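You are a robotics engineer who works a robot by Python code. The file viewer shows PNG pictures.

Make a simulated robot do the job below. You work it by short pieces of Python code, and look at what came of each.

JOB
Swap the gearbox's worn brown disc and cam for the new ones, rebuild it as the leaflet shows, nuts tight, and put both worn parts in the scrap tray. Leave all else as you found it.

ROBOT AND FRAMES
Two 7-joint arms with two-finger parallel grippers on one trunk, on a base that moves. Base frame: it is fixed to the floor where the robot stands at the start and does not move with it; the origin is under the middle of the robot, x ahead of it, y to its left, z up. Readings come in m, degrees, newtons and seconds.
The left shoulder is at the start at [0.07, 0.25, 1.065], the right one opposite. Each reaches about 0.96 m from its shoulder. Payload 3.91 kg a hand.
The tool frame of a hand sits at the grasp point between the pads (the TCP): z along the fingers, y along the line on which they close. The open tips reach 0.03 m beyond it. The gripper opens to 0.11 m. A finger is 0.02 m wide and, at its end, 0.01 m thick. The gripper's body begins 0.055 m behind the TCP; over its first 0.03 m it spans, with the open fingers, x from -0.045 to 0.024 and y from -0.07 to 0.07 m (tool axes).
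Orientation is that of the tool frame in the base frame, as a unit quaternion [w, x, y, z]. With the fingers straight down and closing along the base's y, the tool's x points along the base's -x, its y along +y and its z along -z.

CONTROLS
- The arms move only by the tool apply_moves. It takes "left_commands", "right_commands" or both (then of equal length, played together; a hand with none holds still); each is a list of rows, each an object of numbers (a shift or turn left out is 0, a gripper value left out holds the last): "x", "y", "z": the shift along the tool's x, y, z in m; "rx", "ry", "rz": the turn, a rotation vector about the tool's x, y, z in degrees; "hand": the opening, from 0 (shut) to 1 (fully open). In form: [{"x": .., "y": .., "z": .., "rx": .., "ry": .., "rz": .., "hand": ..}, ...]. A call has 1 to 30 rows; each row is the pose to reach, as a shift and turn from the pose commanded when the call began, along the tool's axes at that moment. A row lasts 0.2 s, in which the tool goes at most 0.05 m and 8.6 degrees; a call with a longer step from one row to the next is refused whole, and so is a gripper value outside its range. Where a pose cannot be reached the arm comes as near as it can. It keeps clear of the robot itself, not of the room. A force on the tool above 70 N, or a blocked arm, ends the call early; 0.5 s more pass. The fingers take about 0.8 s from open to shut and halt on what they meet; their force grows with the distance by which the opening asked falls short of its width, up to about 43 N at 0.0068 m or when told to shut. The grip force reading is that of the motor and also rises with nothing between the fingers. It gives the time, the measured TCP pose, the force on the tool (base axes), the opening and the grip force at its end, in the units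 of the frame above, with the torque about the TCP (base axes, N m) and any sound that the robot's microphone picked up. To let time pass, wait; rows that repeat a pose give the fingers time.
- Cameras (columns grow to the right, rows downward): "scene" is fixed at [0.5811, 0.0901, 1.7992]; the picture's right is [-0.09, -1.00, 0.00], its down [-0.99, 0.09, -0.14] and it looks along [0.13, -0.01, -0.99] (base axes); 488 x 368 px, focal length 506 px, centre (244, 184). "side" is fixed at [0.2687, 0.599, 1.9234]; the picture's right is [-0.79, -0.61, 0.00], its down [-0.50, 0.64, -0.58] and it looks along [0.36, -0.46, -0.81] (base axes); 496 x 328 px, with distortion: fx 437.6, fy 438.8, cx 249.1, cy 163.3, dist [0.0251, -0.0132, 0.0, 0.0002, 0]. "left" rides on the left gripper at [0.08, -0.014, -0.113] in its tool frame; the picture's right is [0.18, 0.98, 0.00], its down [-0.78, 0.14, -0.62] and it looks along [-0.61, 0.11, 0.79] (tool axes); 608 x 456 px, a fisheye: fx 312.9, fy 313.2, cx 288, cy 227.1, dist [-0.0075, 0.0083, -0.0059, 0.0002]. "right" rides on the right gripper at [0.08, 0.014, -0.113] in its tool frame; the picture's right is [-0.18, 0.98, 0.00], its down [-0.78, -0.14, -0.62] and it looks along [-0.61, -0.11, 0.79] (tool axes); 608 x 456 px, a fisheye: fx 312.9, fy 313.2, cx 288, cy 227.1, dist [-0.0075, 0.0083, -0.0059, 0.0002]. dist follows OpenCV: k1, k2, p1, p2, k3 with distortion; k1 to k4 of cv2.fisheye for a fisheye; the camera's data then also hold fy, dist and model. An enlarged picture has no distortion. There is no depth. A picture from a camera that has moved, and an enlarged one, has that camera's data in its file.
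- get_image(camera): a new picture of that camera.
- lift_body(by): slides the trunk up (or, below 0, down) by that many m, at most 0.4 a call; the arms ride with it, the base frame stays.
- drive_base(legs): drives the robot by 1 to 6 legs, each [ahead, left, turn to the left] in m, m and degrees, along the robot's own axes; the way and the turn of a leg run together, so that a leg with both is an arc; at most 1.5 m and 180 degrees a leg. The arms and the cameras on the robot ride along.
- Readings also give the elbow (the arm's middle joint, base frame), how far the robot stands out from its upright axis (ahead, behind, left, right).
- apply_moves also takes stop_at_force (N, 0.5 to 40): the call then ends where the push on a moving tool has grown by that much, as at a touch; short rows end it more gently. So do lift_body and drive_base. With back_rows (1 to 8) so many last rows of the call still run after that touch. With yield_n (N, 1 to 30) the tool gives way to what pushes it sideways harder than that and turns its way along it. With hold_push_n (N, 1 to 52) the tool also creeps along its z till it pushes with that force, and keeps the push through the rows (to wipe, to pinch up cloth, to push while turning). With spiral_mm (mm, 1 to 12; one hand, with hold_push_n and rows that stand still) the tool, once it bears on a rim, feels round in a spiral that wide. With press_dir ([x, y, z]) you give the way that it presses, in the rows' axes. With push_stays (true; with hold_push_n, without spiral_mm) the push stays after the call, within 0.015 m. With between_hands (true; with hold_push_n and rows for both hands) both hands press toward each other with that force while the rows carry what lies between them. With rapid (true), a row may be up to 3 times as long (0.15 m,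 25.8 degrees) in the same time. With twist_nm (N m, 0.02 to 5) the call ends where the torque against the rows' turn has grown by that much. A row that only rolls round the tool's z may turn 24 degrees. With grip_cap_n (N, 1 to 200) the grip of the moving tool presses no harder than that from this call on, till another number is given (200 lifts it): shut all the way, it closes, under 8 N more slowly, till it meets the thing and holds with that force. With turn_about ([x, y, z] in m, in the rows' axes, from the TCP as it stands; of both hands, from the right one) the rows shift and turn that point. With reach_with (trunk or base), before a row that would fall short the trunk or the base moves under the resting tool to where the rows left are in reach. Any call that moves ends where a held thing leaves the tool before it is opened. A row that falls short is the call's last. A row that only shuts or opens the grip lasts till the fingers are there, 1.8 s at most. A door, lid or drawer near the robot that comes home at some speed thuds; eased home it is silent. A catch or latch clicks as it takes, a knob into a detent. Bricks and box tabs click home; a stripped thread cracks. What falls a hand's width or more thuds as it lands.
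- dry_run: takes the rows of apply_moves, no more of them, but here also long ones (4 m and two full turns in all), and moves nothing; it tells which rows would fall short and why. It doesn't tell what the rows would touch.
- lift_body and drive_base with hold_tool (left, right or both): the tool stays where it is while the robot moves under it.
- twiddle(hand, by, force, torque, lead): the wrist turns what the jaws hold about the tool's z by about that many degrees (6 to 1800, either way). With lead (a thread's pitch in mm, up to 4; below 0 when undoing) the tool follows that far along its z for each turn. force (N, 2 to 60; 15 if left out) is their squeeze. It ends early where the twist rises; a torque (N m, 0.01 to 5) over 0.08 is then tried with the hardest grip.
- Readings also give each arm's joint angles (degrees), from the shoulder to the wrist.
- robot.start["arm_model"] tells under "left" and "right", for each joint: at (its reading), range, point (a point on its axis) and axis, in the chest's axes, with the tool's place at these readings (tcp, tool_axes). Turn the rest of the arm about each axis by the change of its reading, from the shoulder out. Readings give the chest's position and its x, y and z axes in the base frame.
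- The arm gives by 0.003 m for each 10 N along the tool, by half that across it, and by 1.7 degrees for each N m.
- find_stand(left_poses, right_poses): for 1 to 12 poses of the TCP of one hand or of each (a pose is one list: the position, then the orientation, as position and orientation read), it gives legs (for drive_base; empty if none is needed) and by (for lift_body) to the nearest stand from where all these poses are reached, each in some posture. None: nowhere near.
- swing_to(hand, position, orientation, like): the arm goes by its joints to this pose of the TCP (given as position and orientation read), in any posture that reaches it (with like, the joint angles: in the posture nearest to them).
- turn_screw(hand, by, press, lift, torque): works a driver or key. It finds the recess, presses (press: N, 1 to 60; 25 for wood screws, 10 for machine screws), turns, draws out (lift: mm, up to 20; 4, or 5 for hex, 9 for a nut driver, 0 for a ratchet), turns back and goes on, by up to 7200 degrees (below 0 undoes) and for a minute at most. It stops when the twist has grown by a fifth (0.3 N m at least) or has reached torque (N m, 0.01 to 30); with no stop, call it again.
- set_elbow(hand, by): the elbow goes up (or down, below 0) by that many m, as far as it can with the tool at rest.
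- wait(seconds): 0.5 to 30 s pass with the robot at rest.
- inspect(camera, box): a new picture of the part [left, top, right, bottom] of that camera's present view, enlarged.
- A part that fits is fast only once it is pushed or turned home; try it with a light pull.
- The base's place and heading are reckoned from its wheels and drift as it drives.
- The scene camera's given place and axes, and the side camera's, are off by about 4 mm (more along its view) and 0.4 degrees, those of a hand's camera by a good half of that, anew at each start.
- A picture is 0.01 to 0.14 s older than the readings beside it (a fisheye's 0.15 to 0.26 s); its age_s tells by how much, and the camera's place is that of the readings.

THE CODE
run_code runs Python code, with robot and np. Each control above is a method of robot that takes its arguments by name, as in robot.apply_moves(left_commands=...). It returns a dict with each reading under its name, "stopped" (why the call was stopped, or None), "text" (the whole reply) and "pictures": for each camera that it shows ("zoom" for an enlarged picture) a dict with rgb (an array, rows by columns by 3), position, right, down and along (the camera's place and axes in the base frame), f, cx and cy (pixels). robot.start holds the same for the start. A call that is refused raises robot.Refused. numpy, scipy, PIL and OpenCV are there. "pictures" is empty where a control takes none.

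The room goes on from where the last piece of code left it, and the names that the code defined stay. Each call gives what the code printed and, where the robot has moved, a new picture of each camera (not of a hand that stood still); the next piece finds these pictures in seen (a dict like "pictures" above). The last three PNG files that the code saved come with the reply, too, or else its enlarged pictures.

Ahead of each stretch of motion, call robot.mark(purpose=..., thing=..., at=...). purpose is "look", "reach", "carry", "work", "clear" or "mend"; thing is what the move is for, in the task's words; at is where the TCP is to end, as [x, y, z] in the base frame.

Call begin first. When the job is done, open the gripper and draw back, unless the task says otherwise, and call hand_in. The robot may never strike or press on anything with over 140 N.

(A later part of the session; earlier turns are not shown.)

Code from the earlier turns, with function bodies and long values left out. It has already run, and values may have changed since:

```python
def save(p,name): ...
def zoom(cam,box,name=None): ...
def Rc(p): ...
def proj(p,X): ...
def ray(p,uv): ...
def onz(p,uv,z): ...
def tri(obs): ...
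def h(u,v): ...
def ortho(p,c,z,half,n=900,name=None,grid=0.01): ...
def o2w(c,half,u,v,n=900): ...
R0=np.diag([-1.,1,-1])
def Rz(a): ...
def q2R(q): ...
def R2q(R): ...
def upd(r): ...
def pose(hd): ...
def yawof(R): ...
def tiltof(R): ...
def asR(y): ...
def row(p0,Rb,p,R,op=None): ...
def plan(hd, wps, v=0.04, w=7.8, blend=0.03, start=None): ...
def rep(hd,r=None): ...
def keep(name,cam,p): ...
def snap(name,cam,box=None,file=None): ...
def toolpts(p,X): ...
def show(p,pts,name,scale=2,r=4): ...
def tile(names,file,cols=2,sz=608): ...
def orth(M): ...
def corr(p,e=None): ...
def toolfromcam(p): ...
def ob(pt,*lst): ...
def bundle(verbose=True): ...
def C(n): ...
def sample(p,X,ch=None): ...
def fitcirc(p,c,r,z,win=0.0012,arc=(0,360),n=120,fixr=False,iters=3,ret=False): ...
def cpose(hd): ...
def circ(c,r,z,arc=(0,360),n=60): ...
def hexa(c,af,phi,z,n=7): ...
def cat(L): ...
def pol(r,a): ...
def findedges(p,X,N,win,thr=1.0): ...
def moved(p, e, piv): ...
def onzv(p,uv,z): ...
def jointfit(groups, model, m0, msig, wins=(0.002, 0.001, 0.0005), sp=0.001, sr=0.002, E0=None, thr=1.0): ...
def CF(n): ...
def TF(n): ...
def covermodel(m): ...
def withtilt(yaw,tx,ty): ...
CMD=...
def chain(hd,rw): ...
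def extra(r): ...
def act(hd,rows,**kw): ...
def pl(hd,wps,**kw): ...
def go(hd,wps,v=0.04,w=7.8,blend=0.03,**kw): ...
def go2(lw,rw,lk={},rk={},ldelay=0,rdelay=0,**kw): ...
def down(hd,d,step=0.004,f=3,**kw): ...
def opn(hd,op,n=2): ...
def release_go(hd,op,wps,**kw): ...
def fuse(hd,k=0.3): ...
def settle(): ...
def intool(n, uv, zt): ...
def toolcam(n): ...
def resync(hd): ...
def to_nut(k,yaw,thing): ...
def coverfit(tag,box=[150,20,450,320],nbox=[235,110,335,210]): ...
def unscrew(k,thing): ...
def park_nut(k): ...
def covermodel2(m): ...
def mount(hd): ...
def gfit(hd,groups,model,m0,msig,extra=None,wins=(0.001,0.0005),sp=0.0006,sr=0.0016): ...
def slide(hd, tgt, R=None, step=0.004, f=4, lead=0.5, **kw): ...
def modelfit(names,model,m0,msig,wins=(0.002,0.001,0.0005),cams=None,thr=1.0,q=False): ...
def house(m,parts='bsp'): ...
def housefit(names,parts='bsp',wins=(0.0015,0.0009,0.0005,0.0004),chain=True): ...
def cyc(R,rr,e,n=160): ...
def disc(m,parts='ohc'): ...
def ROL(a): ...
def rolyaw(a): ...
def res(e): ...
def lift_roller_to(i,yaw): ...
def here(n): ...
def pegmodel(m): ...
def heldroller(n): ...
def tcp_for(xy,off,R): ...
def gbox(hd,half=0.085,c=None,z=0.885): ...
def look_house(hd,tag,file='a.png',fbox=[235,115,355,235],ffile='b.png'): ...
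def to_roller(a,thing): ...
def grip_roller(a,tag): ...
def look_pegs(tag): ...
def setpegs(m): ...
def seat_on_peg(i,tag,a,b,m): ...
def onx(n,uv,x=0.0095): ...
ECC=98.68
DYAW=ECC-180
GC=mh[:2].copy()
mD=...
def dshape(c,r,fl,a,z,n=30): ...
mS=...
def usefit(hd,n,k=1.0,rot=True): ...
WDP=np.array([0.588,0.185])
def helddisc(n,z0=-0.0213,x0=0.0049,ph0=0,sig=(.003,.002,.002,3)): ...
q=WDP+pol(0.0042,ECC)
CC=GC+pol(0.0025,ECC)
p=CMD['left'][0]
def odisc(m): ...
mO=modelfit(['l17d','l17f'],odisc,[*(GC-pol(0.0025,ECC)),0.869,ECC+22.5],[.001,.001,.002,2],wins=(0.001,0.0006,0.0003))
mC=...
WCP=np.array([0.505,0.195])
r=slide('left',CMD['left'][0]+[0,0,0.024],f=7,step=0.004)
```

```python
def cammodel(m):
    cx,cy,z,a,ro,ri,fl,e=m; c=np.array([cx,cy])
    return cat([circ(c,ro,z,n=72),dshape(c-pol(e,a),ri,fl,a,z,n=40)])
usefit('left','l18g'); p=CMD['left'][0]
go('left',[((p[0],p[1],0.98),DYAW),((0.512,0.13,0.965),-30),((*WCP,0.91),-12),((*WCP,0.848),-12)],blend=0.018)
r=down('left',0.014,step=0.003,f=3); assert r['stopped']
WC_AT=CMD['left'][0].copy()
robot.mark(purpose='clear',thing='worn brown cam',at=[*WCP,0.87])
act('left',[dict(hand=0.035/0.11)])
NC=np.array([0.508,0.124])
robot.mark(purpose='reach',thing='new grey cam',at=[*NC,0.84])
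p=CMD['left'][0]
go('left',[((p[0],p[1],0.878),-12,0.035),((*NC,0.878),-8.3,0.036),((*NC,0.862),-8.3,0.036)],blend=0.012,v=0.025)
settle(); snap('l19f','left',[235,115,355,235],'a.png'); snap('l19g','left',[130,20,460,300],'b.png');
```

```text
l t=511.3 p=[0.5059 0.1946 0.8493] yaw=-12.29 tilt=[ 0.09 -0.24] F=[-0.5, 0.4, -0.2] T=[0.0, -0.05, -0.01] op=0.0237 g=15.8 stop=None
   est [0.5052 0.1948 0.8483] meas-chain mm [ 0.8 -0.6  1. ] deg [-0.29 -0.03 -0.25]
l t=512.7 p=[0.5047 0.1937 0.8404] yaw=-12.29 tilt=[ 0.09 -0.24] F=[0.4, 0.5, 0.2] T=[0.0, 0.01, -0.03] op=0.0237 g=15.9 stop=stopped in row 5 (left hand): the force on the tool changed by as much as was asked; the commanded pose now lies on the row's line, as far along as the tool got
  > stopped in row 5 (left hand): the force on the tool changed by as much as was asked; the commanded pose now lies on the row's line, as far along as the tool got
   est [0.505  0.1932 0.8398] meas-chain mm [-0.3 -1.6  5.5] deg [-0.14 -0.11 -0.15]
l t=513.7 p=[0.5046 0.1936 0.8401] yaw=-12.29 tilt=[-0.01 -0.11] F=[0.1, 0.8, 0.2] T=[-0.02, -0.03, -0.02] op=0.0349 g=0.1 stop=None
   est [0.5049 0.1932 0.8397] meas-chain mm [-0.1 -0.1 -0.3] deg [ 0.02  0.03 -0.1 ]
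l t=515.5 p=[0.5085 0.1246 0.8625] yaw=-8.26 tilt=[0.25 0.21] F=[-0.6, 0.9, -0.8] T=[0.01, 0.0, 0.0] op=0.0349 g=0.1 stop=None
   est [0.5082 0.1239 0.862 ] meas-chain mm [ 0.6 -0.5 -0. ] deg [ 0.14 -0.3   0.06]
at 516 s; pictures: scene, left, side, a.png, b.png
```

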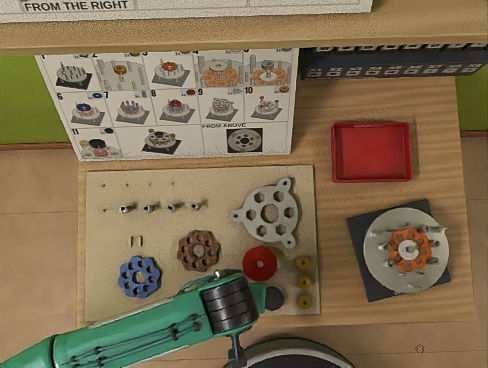

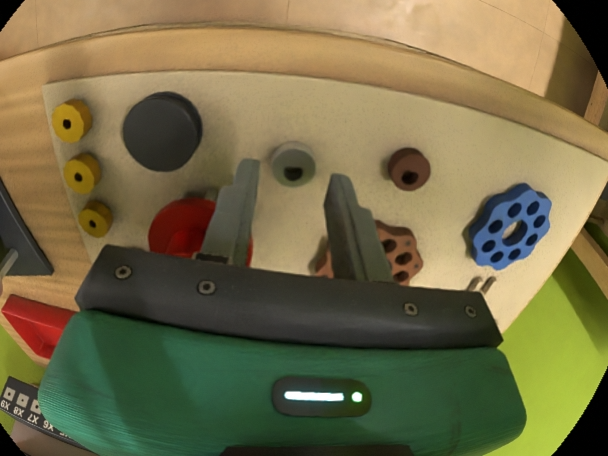

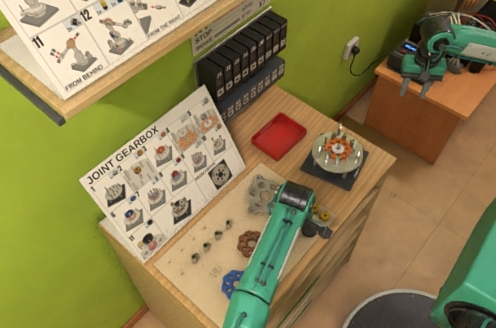

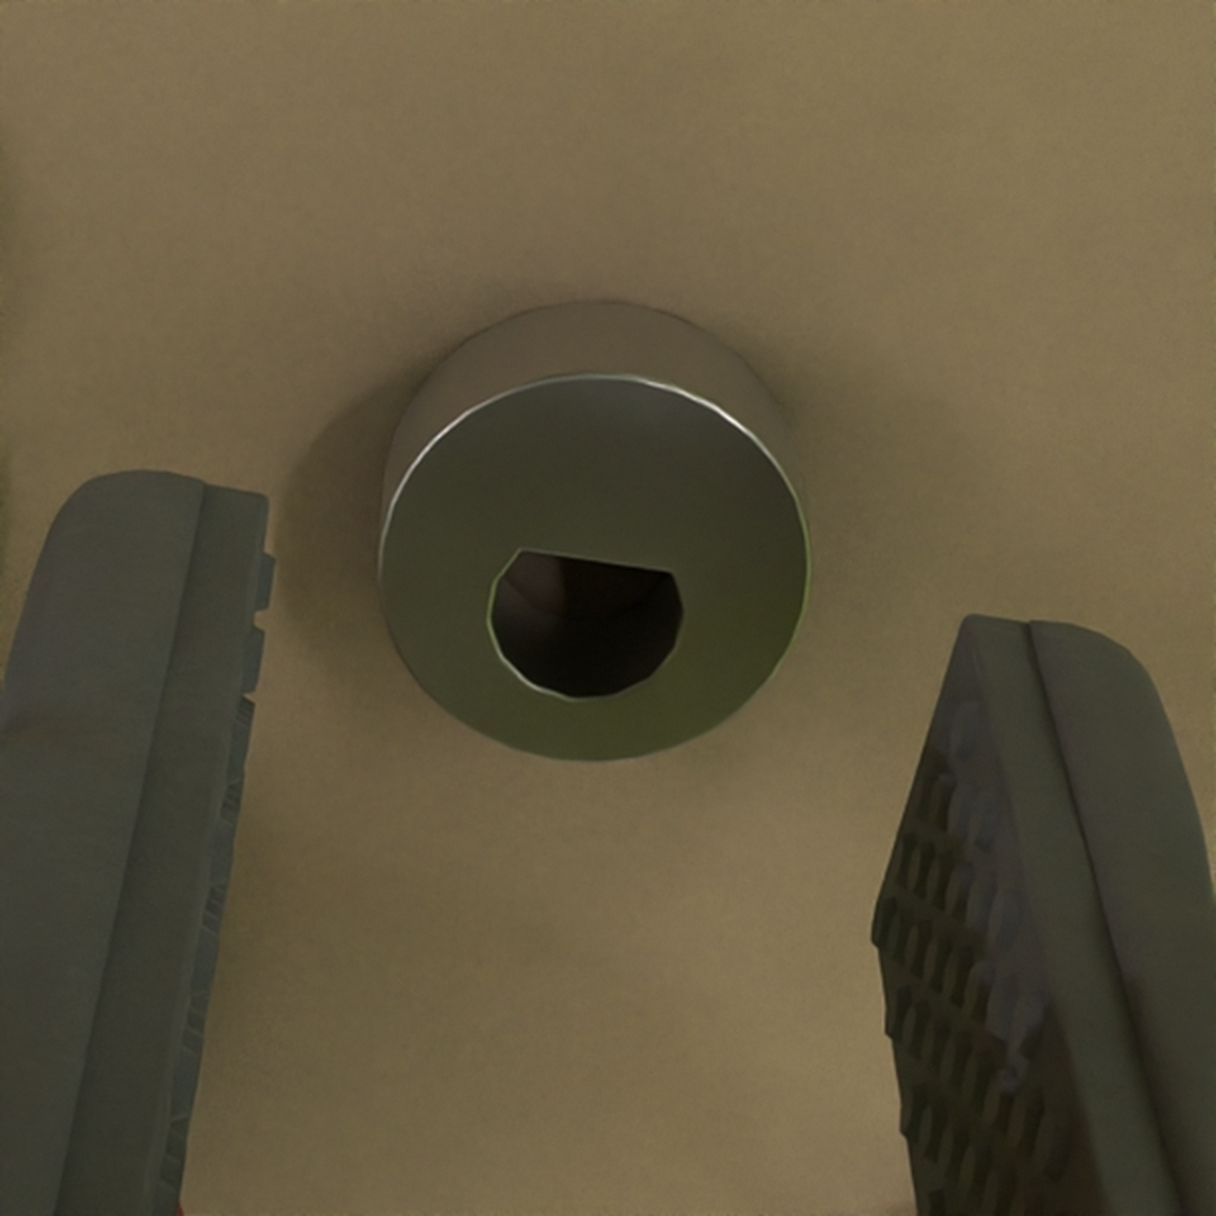

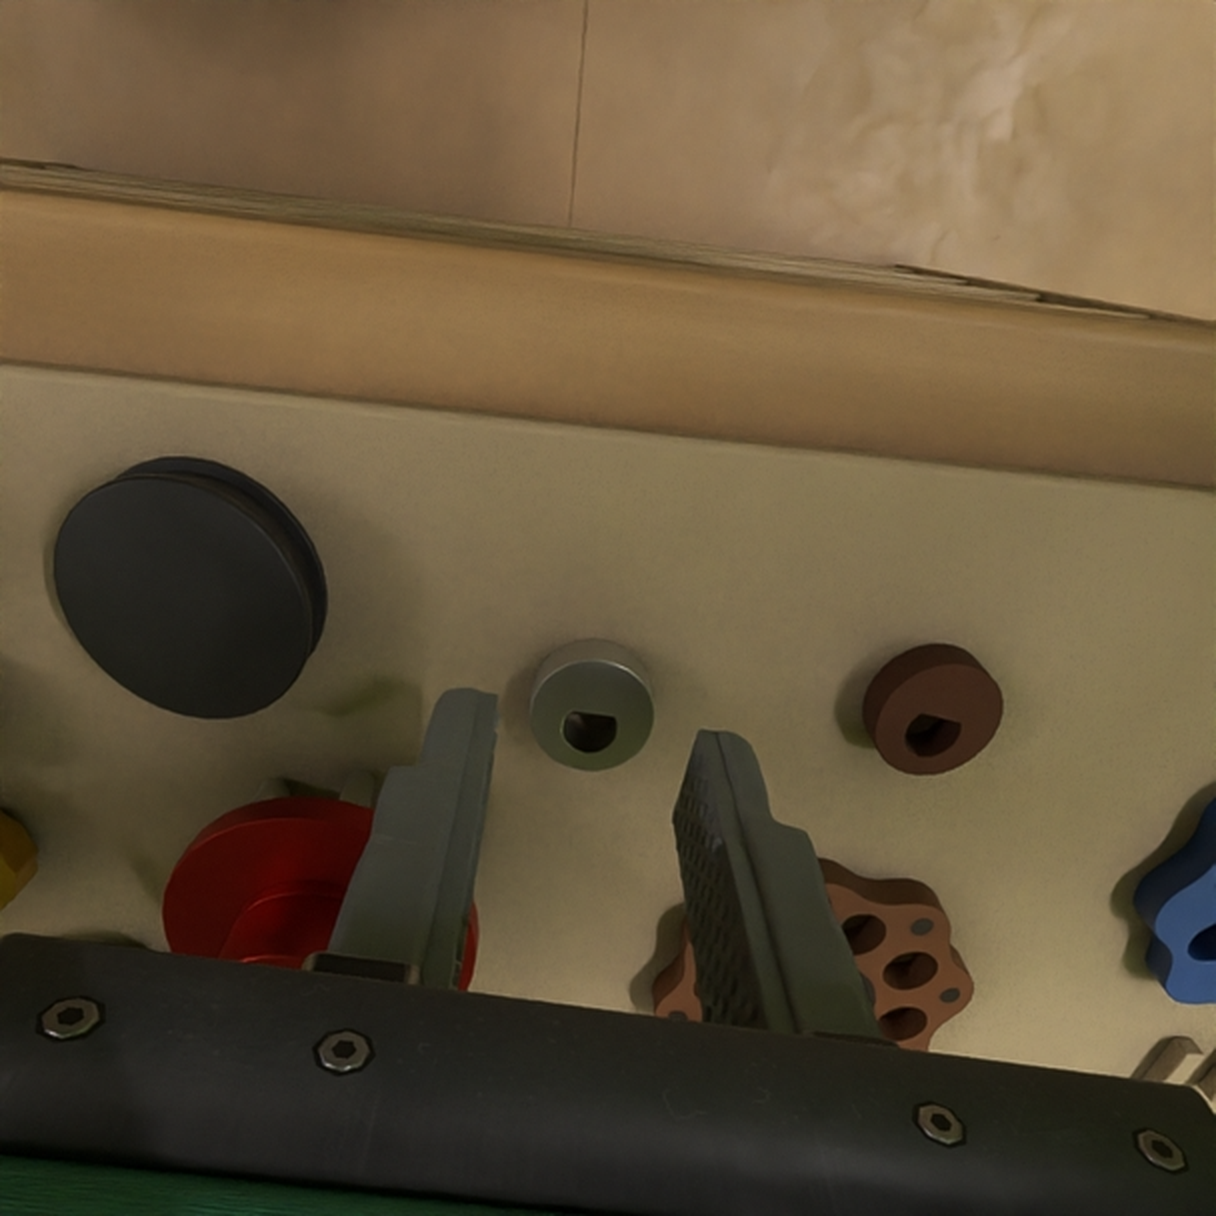

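```python
f=here('l19f'); c0=onz(f,h(596,566),0.8182)
mN=modelfit(['l19f'],cammodel,[*c0[:2],0.8182,171.7,0.0123,0.0054,0.0036,0.0025],[.002,.002,2e-4,3,3e-4,3e-4,3e-4,1e-4],wins=(0.001,0.0006,0.0003))
show(f,cammodel(mN)[0],'c.png',r=1)
r=slide('left',(*mN[:2],0.8402),R=mN[3]-180,lead=0.5,step=0.005,f=4); assert not r['stopped']
act('left',[dict(hand=0.0)],grip_cap_n=25)
CC=GC+pol(0.0025,ECC)
robot.mark(purpose='carry',thing='new grey cam onto the shaft',at=[*CC,0.904])
p,R=CMD['left']; y=yawof(R)
go('left',[((p[0],p[1],0.93),y),((0.545,-0.07,0.978),-70),((*CC,0.975),DYAW),((*CC,0.928),DYAW)],blend=0.018)
settle(); look_house('left','l20')
def heldcam(n):
    t=toolcam(n)
    return modelfit(None,cammodel,[0,0,-0.022,180,*mN[4:]],[.002,.001,.001,3,1e-5,1e-5,1e-5,1e-5],wins=(0.0012,0.0006,0.0003),cams=[t],thr=0.5)
hc=heldcam('l20f'); show(toolcam('l20f'),cammodel(hc)[0],'b.png',r=1)
```

```text
fit [  0.5073   0.1243   0.8182 172.7444   0.012    0.0054   0.0034   0.0023] n 128 inl 122
l t=517.4 p=[0.508  0.1257 0.8393] yaw=-6.88 tilt=[0.12 0.11] F=[-1.2, 0.4, 0.1] T=[-0.04, 0.02, 0.04] op=0.0349 g=0.0 stop=None
   est [0.5074 0.1246 0.8401] meas-chain mm [ 0.3  1.1 -0.5] deg [ 0.14 -0.19  0.38]
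l t=518.4 p=[0.5058 0.124  0.8408] yaw=-6.88 tilt=[-0.01 -0.23] F=[0.3, 1.0, 2.3] T=[-0.02, -0.01, 0.01] op=0.0236 g=23.2 stop=None
   est [0.5072 0.1246 0.8401] meas-chain mm [-0.8 -0.   0.3] deg [-0.31  0.06  0.21]
l t=523.0 p=[ 0.556  -0.1977  0.9288] yaw=-81.24 tilt=[-0.07 -0.09] F=[0.6, -0.4, -0.3] T=[-0.02, -0.03, -0.02] op=0.0236 g=23.1 stop=None
   est [ 0.5556 -0.198   0.9281] meas-chain mm [-0.2  1.3  0.3] deg [-0.09  0.05  0.08]
l20g fit [ 0.5557 -0.1969  0.9291] -81.16 [ 0.07 -0.03] | cam-fit [ 0.16 -0.42 -0.83] [-0.03  0.06  0.07] | read-fit [0.35 0.65 1.67] n [329, 139, 3]
  fit [ -0.0007  -0.0004  -0.0208 178.3453   0.012    0.0054   0.0034   0.0023] n 128 inl 109
at 524 s; pictures: scene, left, side, c.png, a.png, b.png
```

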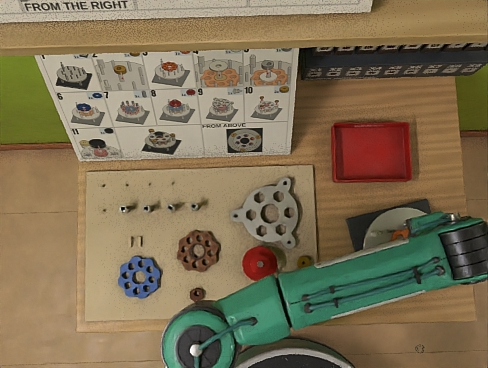

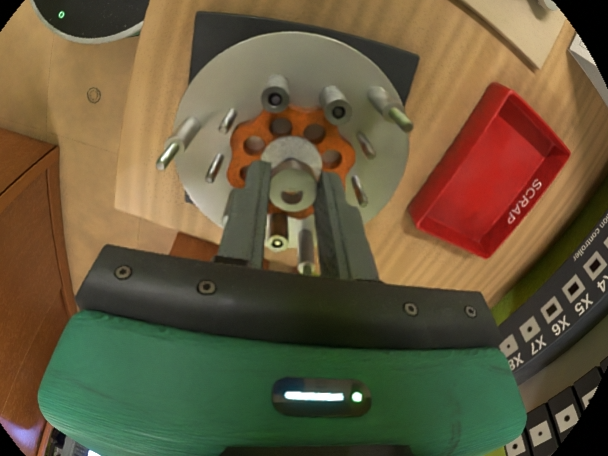

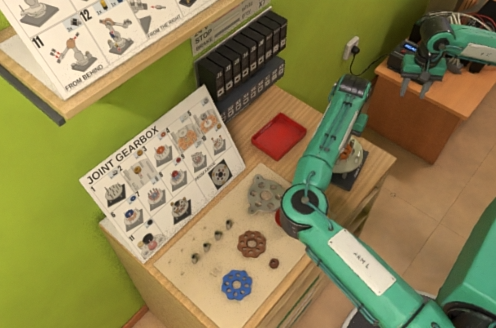

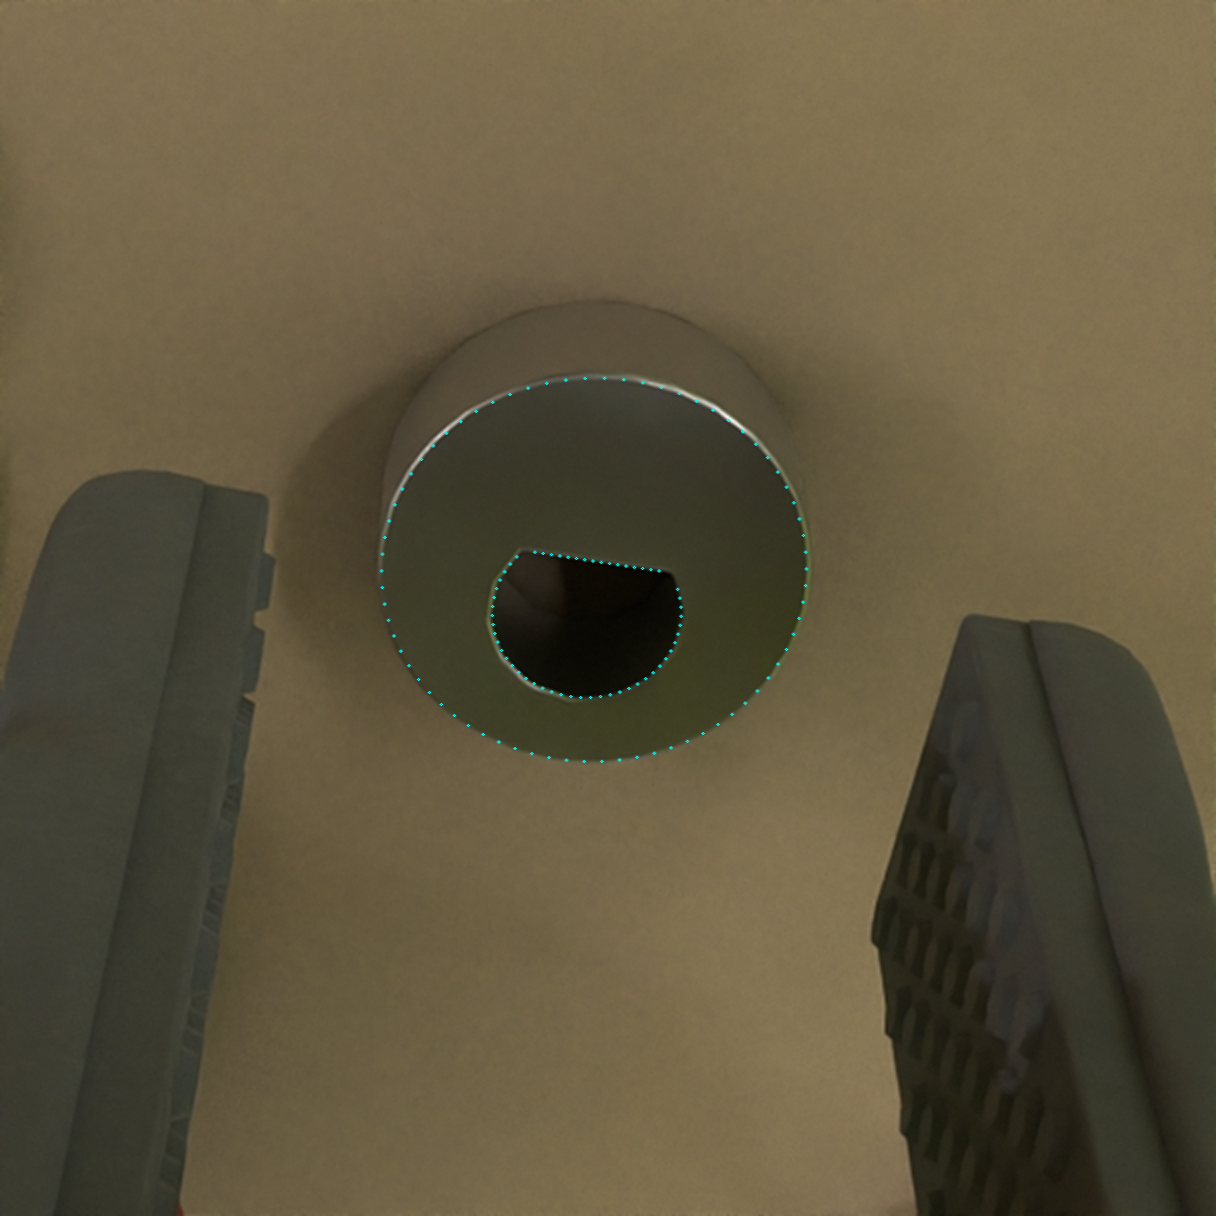

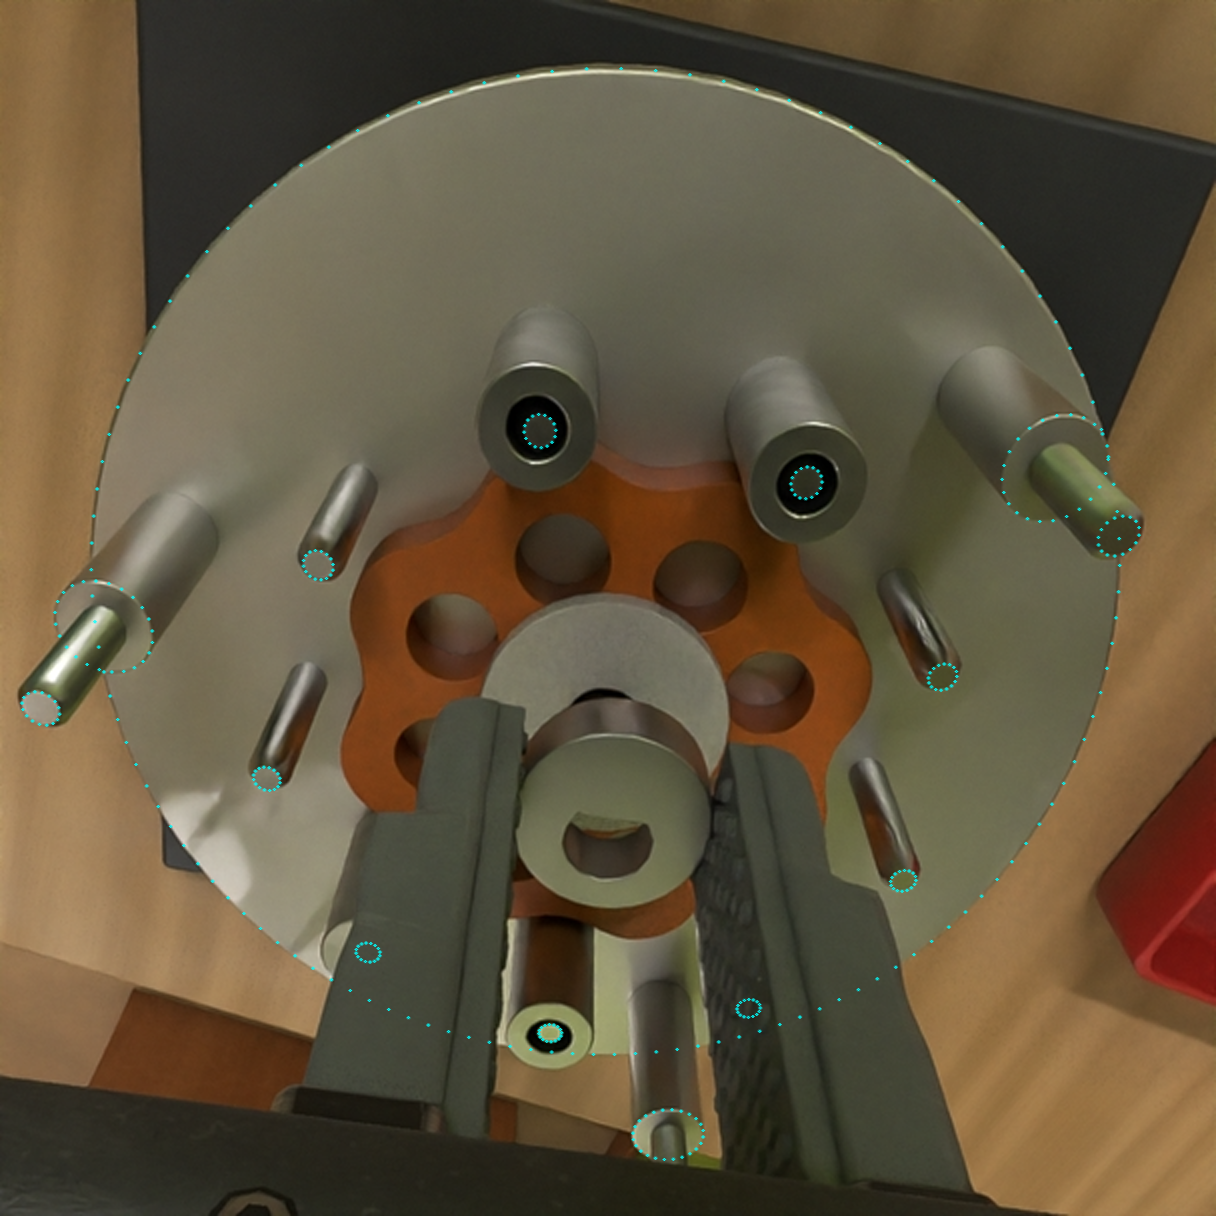

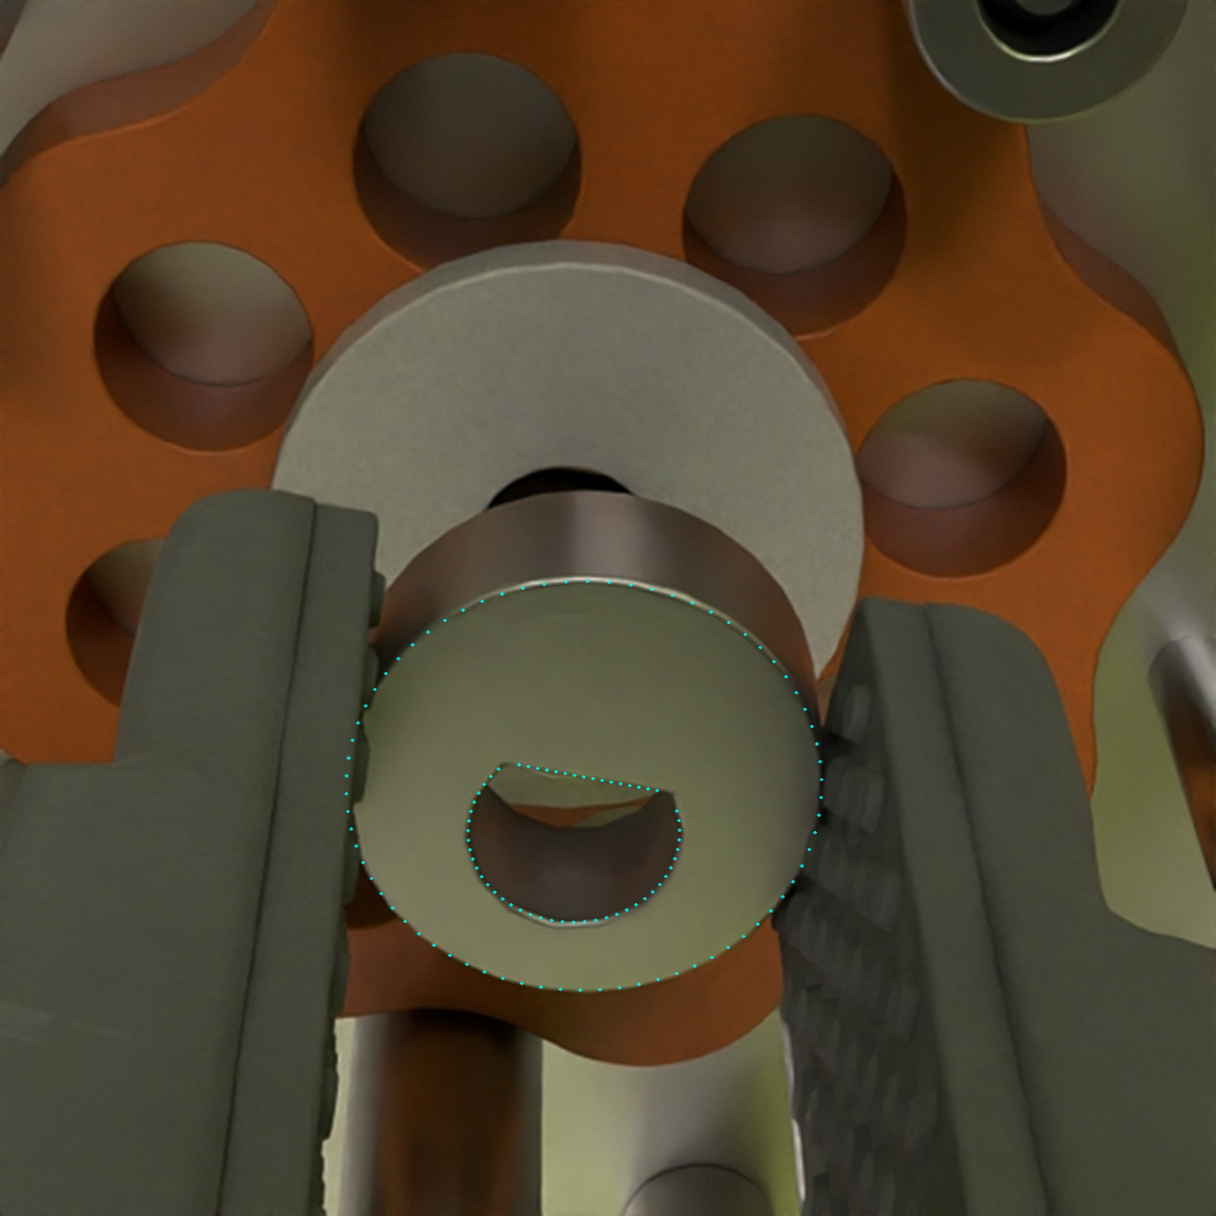

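```python
hcw=heldcam('l18f')
def holepos(hc): return np.r_[hc[:2]-pol(hc[7],hc[3]),hc[2]]
for nm,c_,n in(('worn',hcw,'l18g'),('new',hc,'l20g')):
    p,R=TF(n); print(nm,(p+R@R0@(holepos(c_)-[0,0,0.01]))[:2]-GC, yawof(R)+c_[3])
usefit('left','l20g')
yaw=mS[4]-hc[3]; off=holepos(hc)+[0.0002,0,-0.0104]
xy=tcp_for(GC,off,asR(yaw)); print(xy,yaw)
slide('left',(*xy,0.9243),R=yaw,lead=0.5,step=0.0025,f=None)
settle(); look_house('left','l21',fbox=[255,150,335,230])
p,R=TF('l21g'); print('hole-shaft',(p+R@R0@off)[:2]-GC, yawof(R)+hc[3], 'cam foot',p[2]+off[2])
```

```text
fit [ -0.0005  -0.0003  -0.0203 179.5569   0.012    0.0054   0.0034   0.0023] n 128 inl 109
worn [-0.0003  0.0014] 98.21104484125235
new [-0.0004  0.0023] 97.18463242847429
[ 0.5561 -0.199 ] -79.54608588350773
l t=524.2 p=[ 0.5557 -0.1995  0.9235] yaw=-79.77 tilt=[-0.01  0.16] F=[-0.5, 0.9, -0.3] T=[0.01, 0.0, 0.02] op=0.0236 g=23.5 stop=None
   est [ 0.5558 -0.1991  0.9241] meas-chain mm [-1.1 -0.2 -0.5] deg [ 0.07 -0.03 -0.13]
l21g fit [ 0.5559 -0.1993  0.9237] -79.69 [-0.02  0.04] | cam-fit [-1.43  0.39  0.64] [-0.08 -0.11  0.09] | read-fit [-0.18 -0.2   0.04] n [325, 126, 0]
hole-shaft [-0.0003 -0.0002] 98.6517789763377 cam foot 0.8924822219645786
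at 525 s; pictures: scene, left, side, b.png, a.png
```

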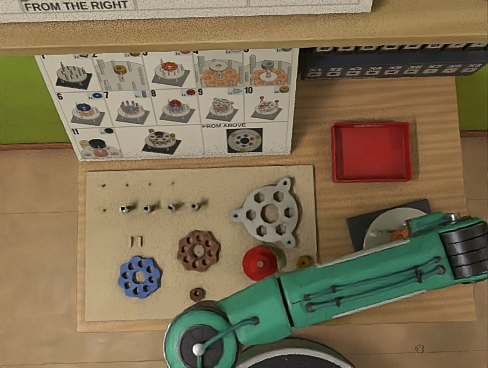

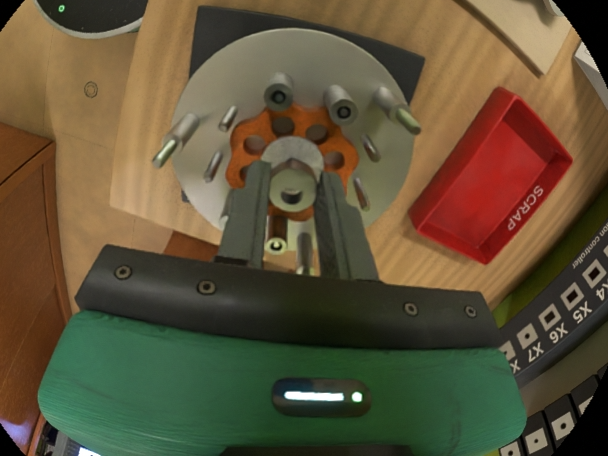

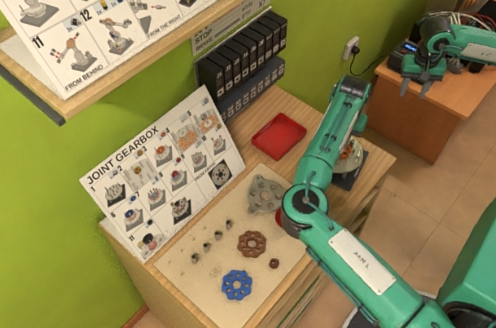

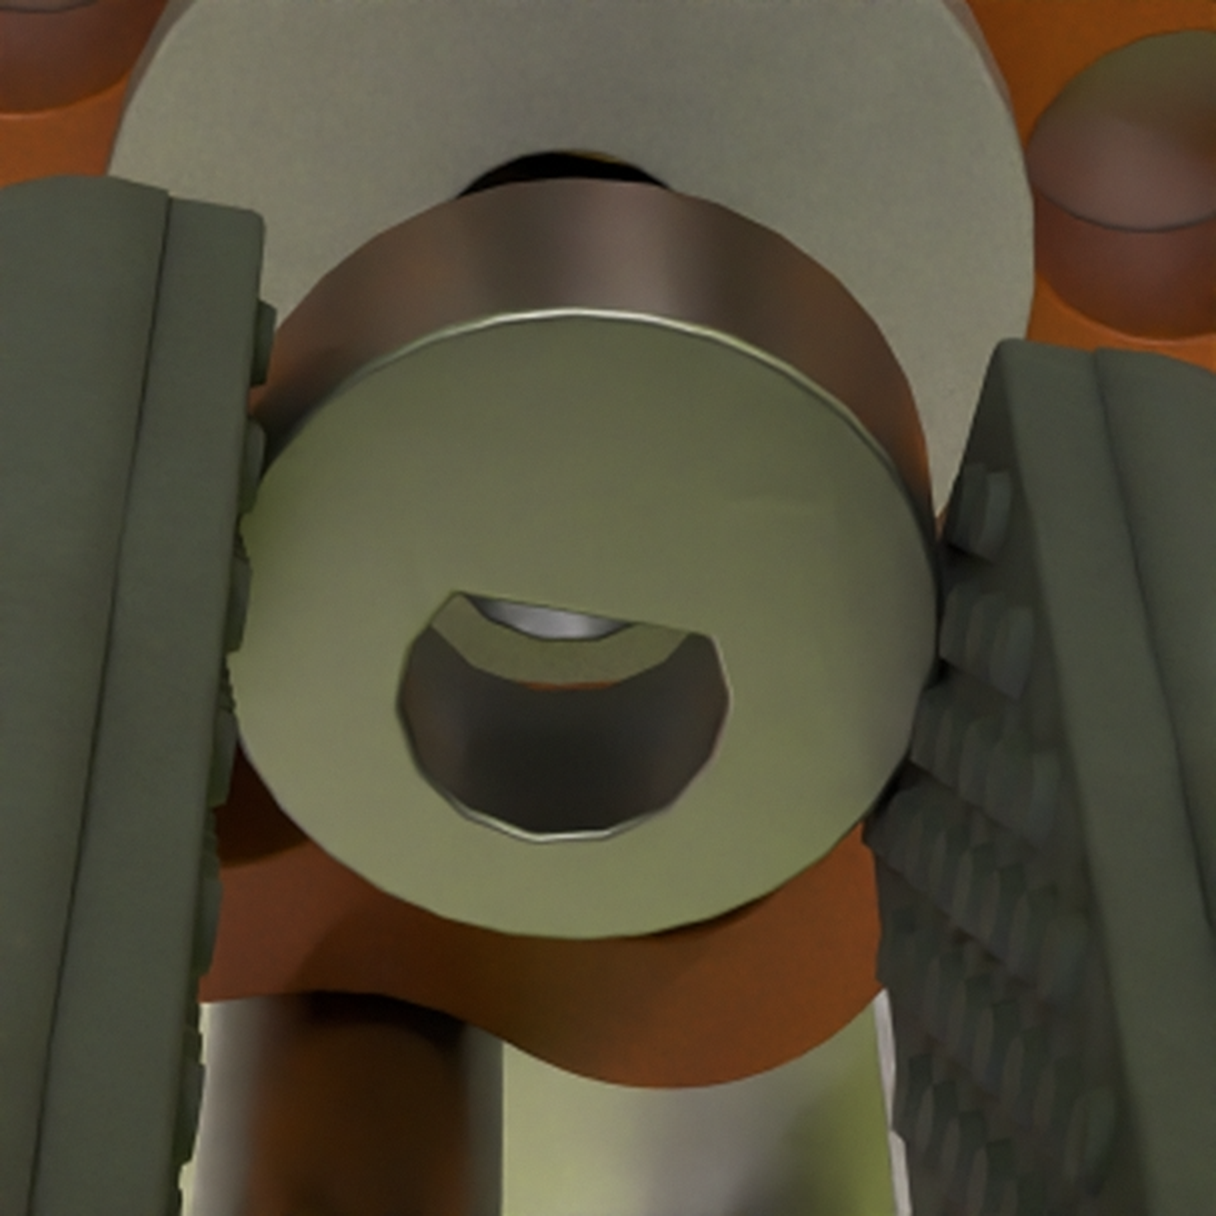

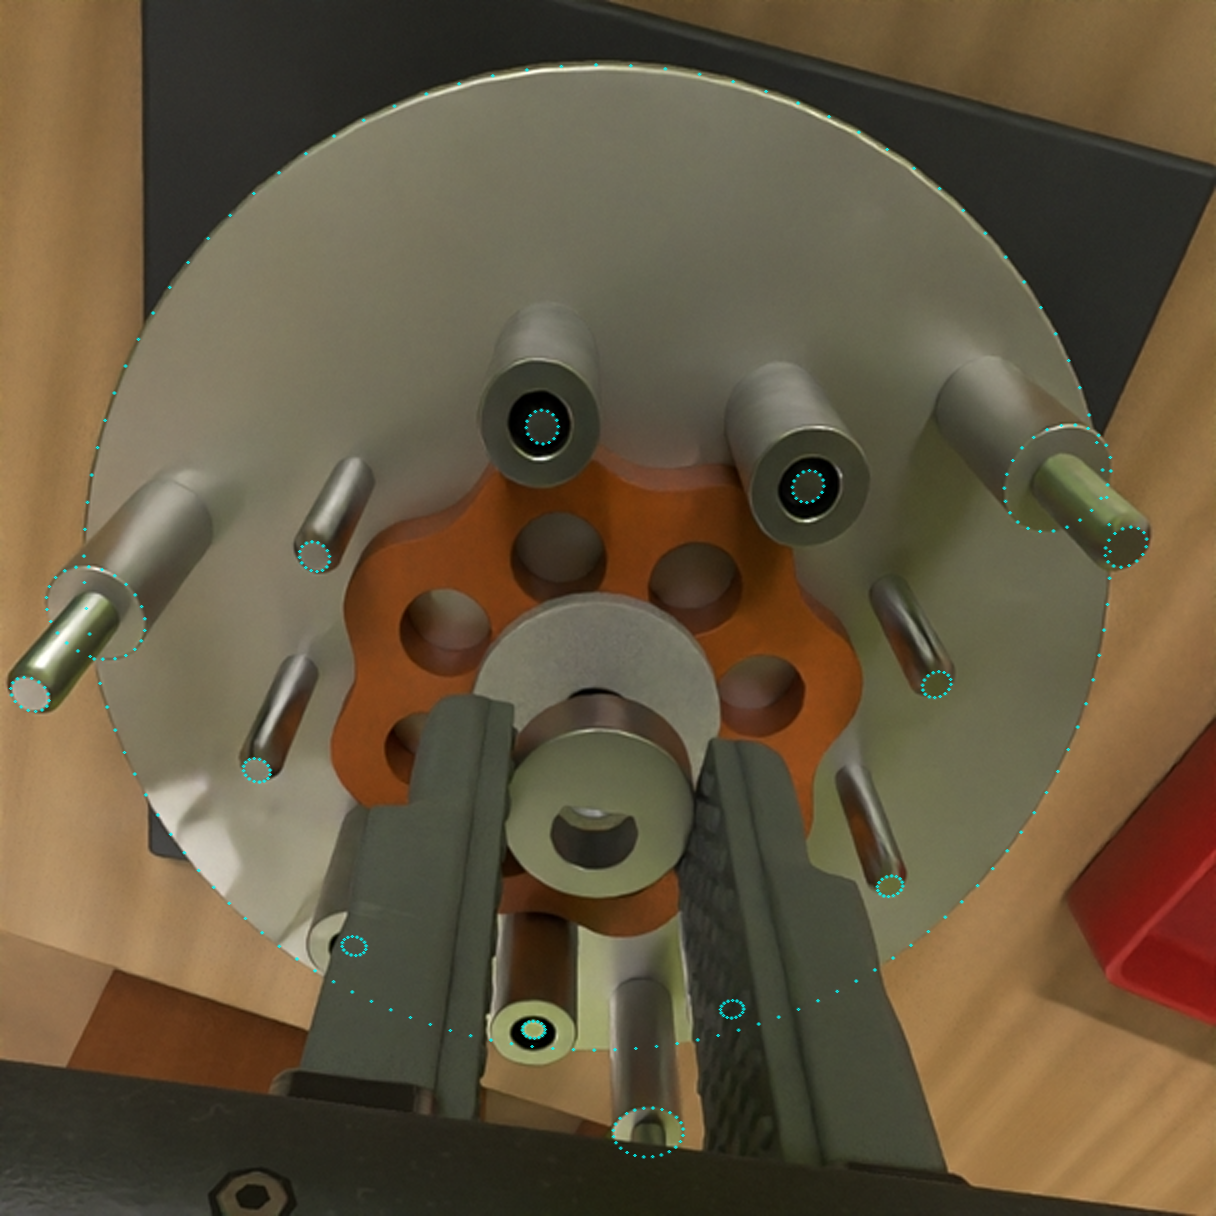

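```python
usefit('left','l21g'); p=CMD['left'][0]
r=slide('left',(p[0]+0.0003,p[1]+0.0002,0.9005),step=0.002,lead=0.08,f=3.5)
settle(); look_house('left','l22',fbox=[255,150,335,230])
```

```text
l t=527.8 p=[ 0.5551 -0.1989  0.9049] yaw=-79.77 tilt=[0. 0.] F=[0.5, -0.1, 1.2] T=[0.02, -0.01, 0.01] op=0.0236 g=23.3 stop=stopped in row 12 (left hand): the force on the tool changed by as much as was asked; the commanded pose now lies on the row's line, as far along as the tool got
  > stopped in row 12 (left hand): the force on the tool changed by as much as was asked; the commanded pose now lies on the row's line, as far along as the tool got
   est [ 0.5556 -0.1983  0.9044] meas-chain mm [-0.5  0.8  3.9] deg [-0.02  0.06 -0.06]
l22g fit [ 0.5562 -0.1986  0.9046] -79.68 [ 0.02 -0.01] | cam-fit [-0.08  0.9  -0.77] [0.04 0.16 0.  ] | read-fit [-1.08 -0.29  0.32] n [306, 135, 0]
at 528 s; pictures: scene, left, side, b.png, a.png
```

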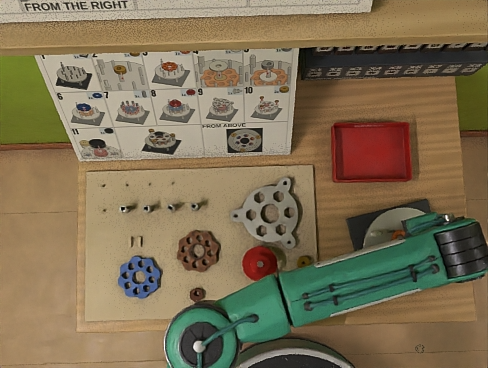

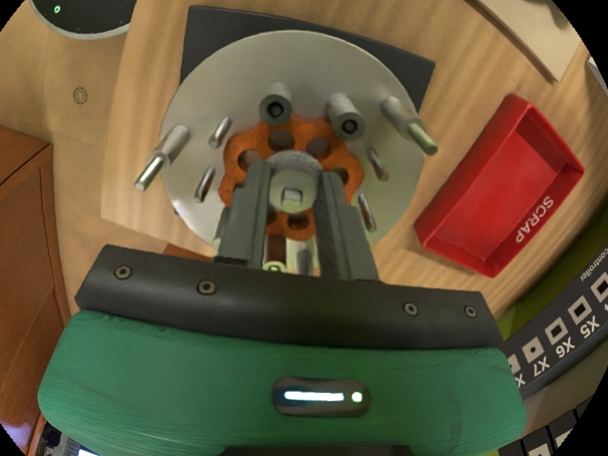

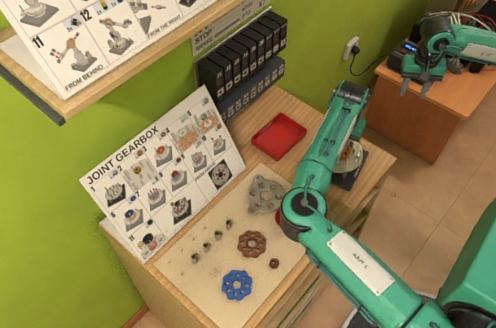

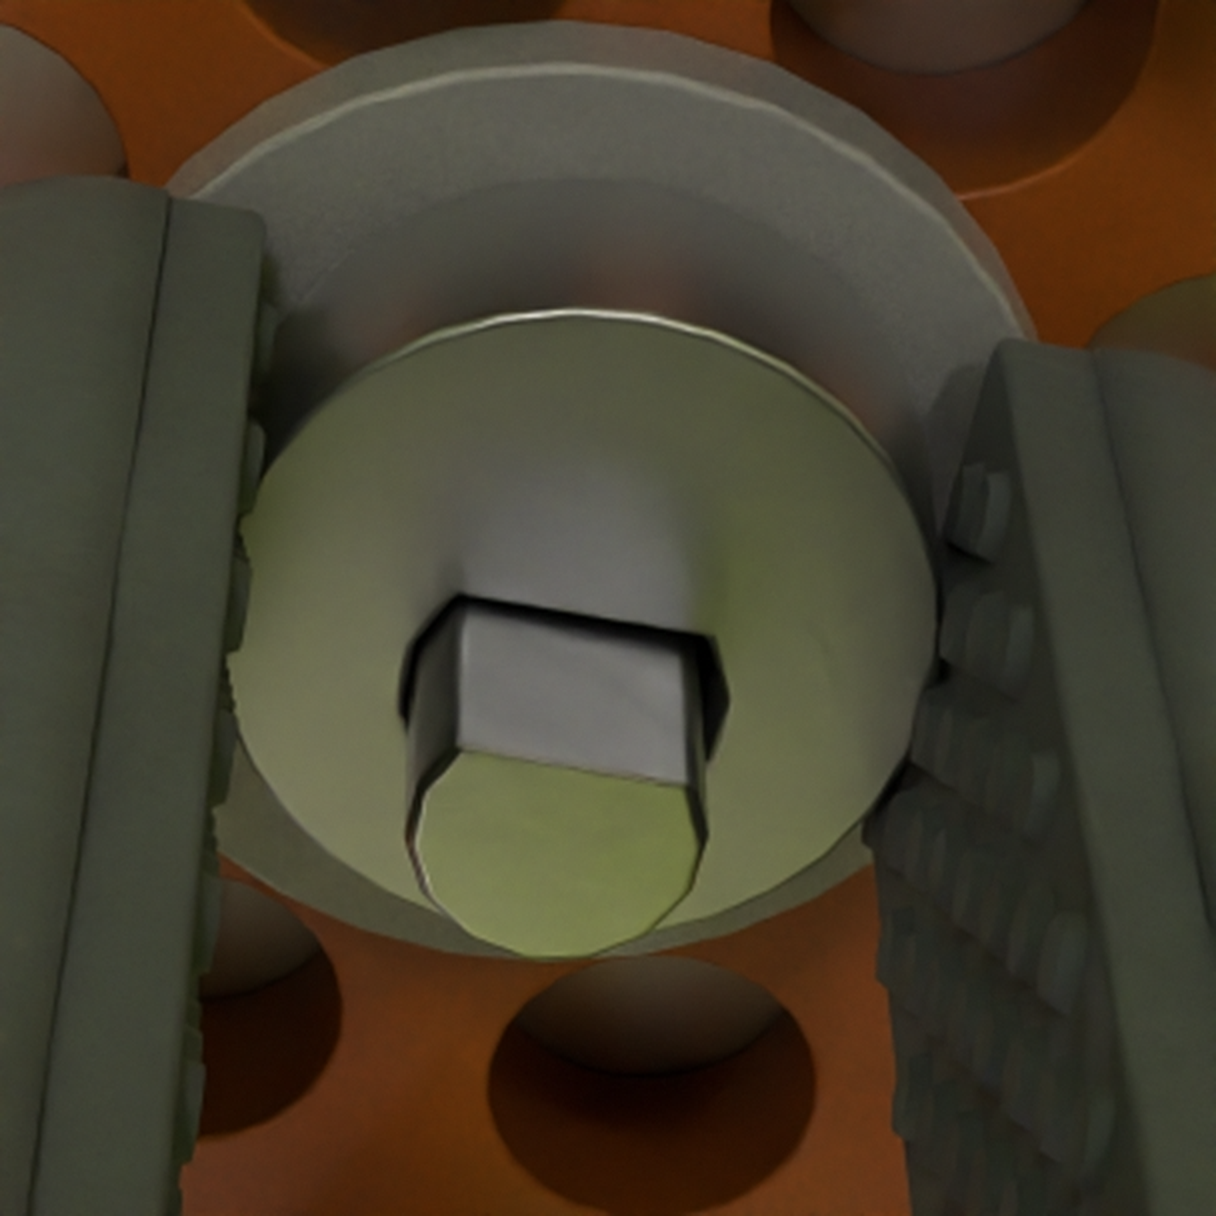

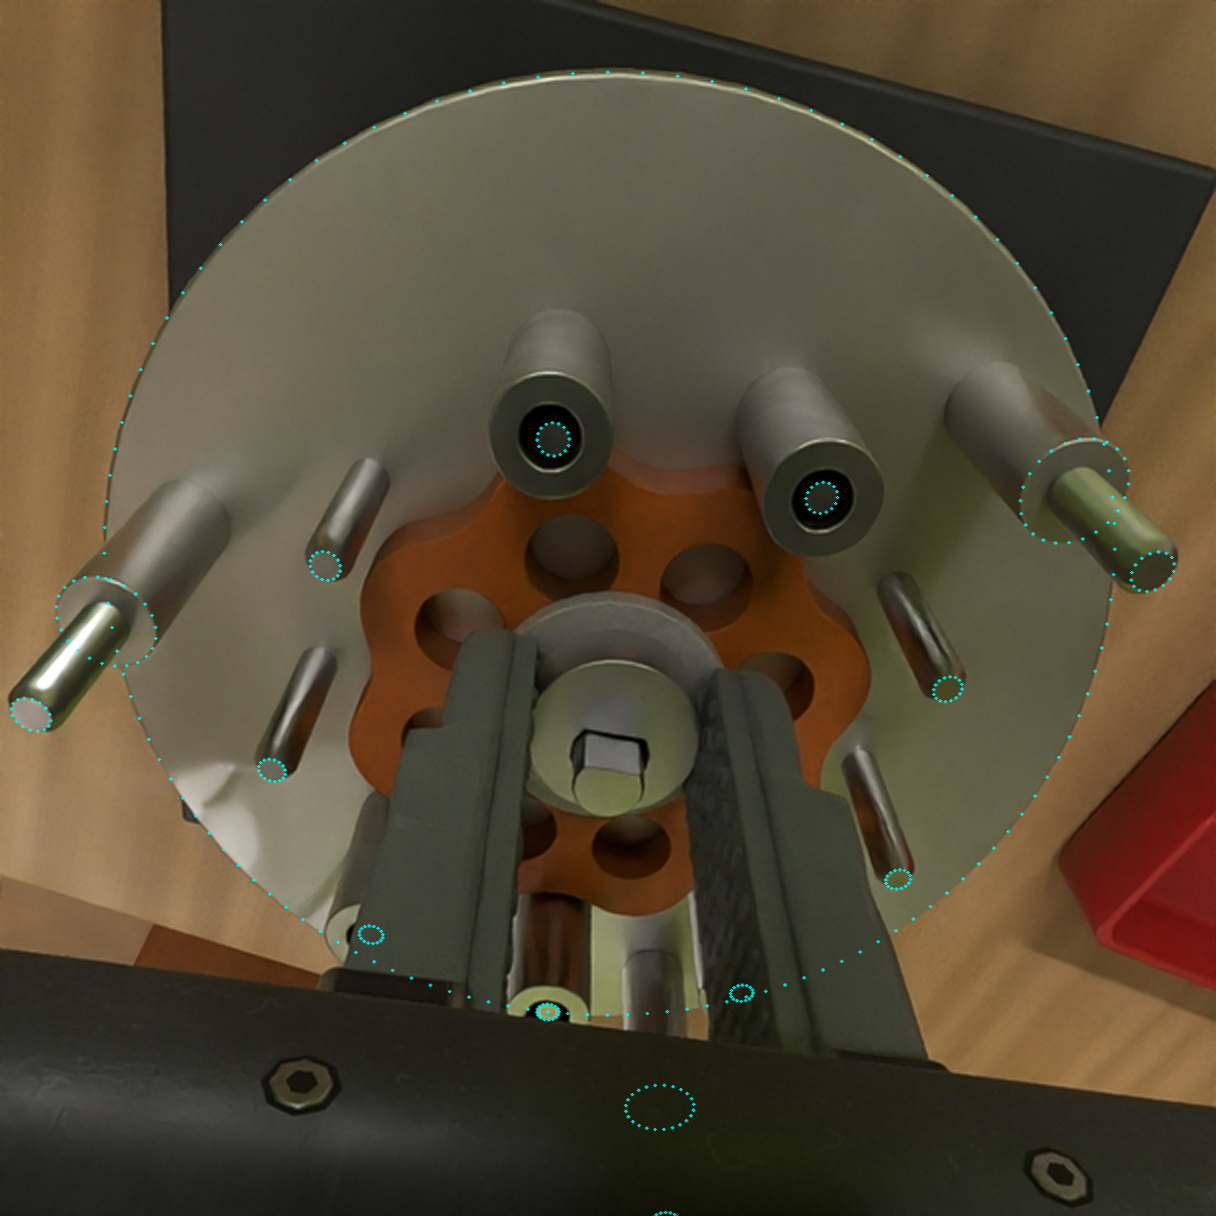

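```python
import inspect as _i
print(CMD)
rep('left');rep('right')
```

```text
{'right': [array([ 0.4603, -0.4303,  1.0002]), array([[-0.4796,  0.8775, -0.0001],
       [ 0.8775,  0.4796, -0.0002],
       [-0.0002, -0.0002, -1.    ]])], 'left': [array([ 0.5556, -0.1983,  0.9044]), array([[-0.1791,  0.9838, -0.0006],
       [ 0.9838,  0.1791,  0.0005],
       [ 0.0006, -0.0005, -1.    ]])]}
l t=528.3 p=[ 0.5551 -0.1989  0.9049] yaw=-79.77 tilt=[0. 0.] F=[0.5, -0.4, 0.8] T=[-0.01, 0.03, 0.01] op=0.0236 g=23.7 stop=None
r t=528.3 p=[ 0.4612 -0.4307  1.0009] yaw=-61.34 tilt=[-0.1   0.06] F=[-0.3, -0.8, 0.3] T=[0.06, 0.01, -0.01] op=0.0458 g=0.0 stop=None
at 528 s; pictures: none, as the robot has not moved
```

```python
snap('s50','scene',None,'a.png'); snap('d50','side',None,'b.png'); snap('l50','left',None,'c.png')
```

```text
at 528 s; pictures: a.png, b.png, c.png
```

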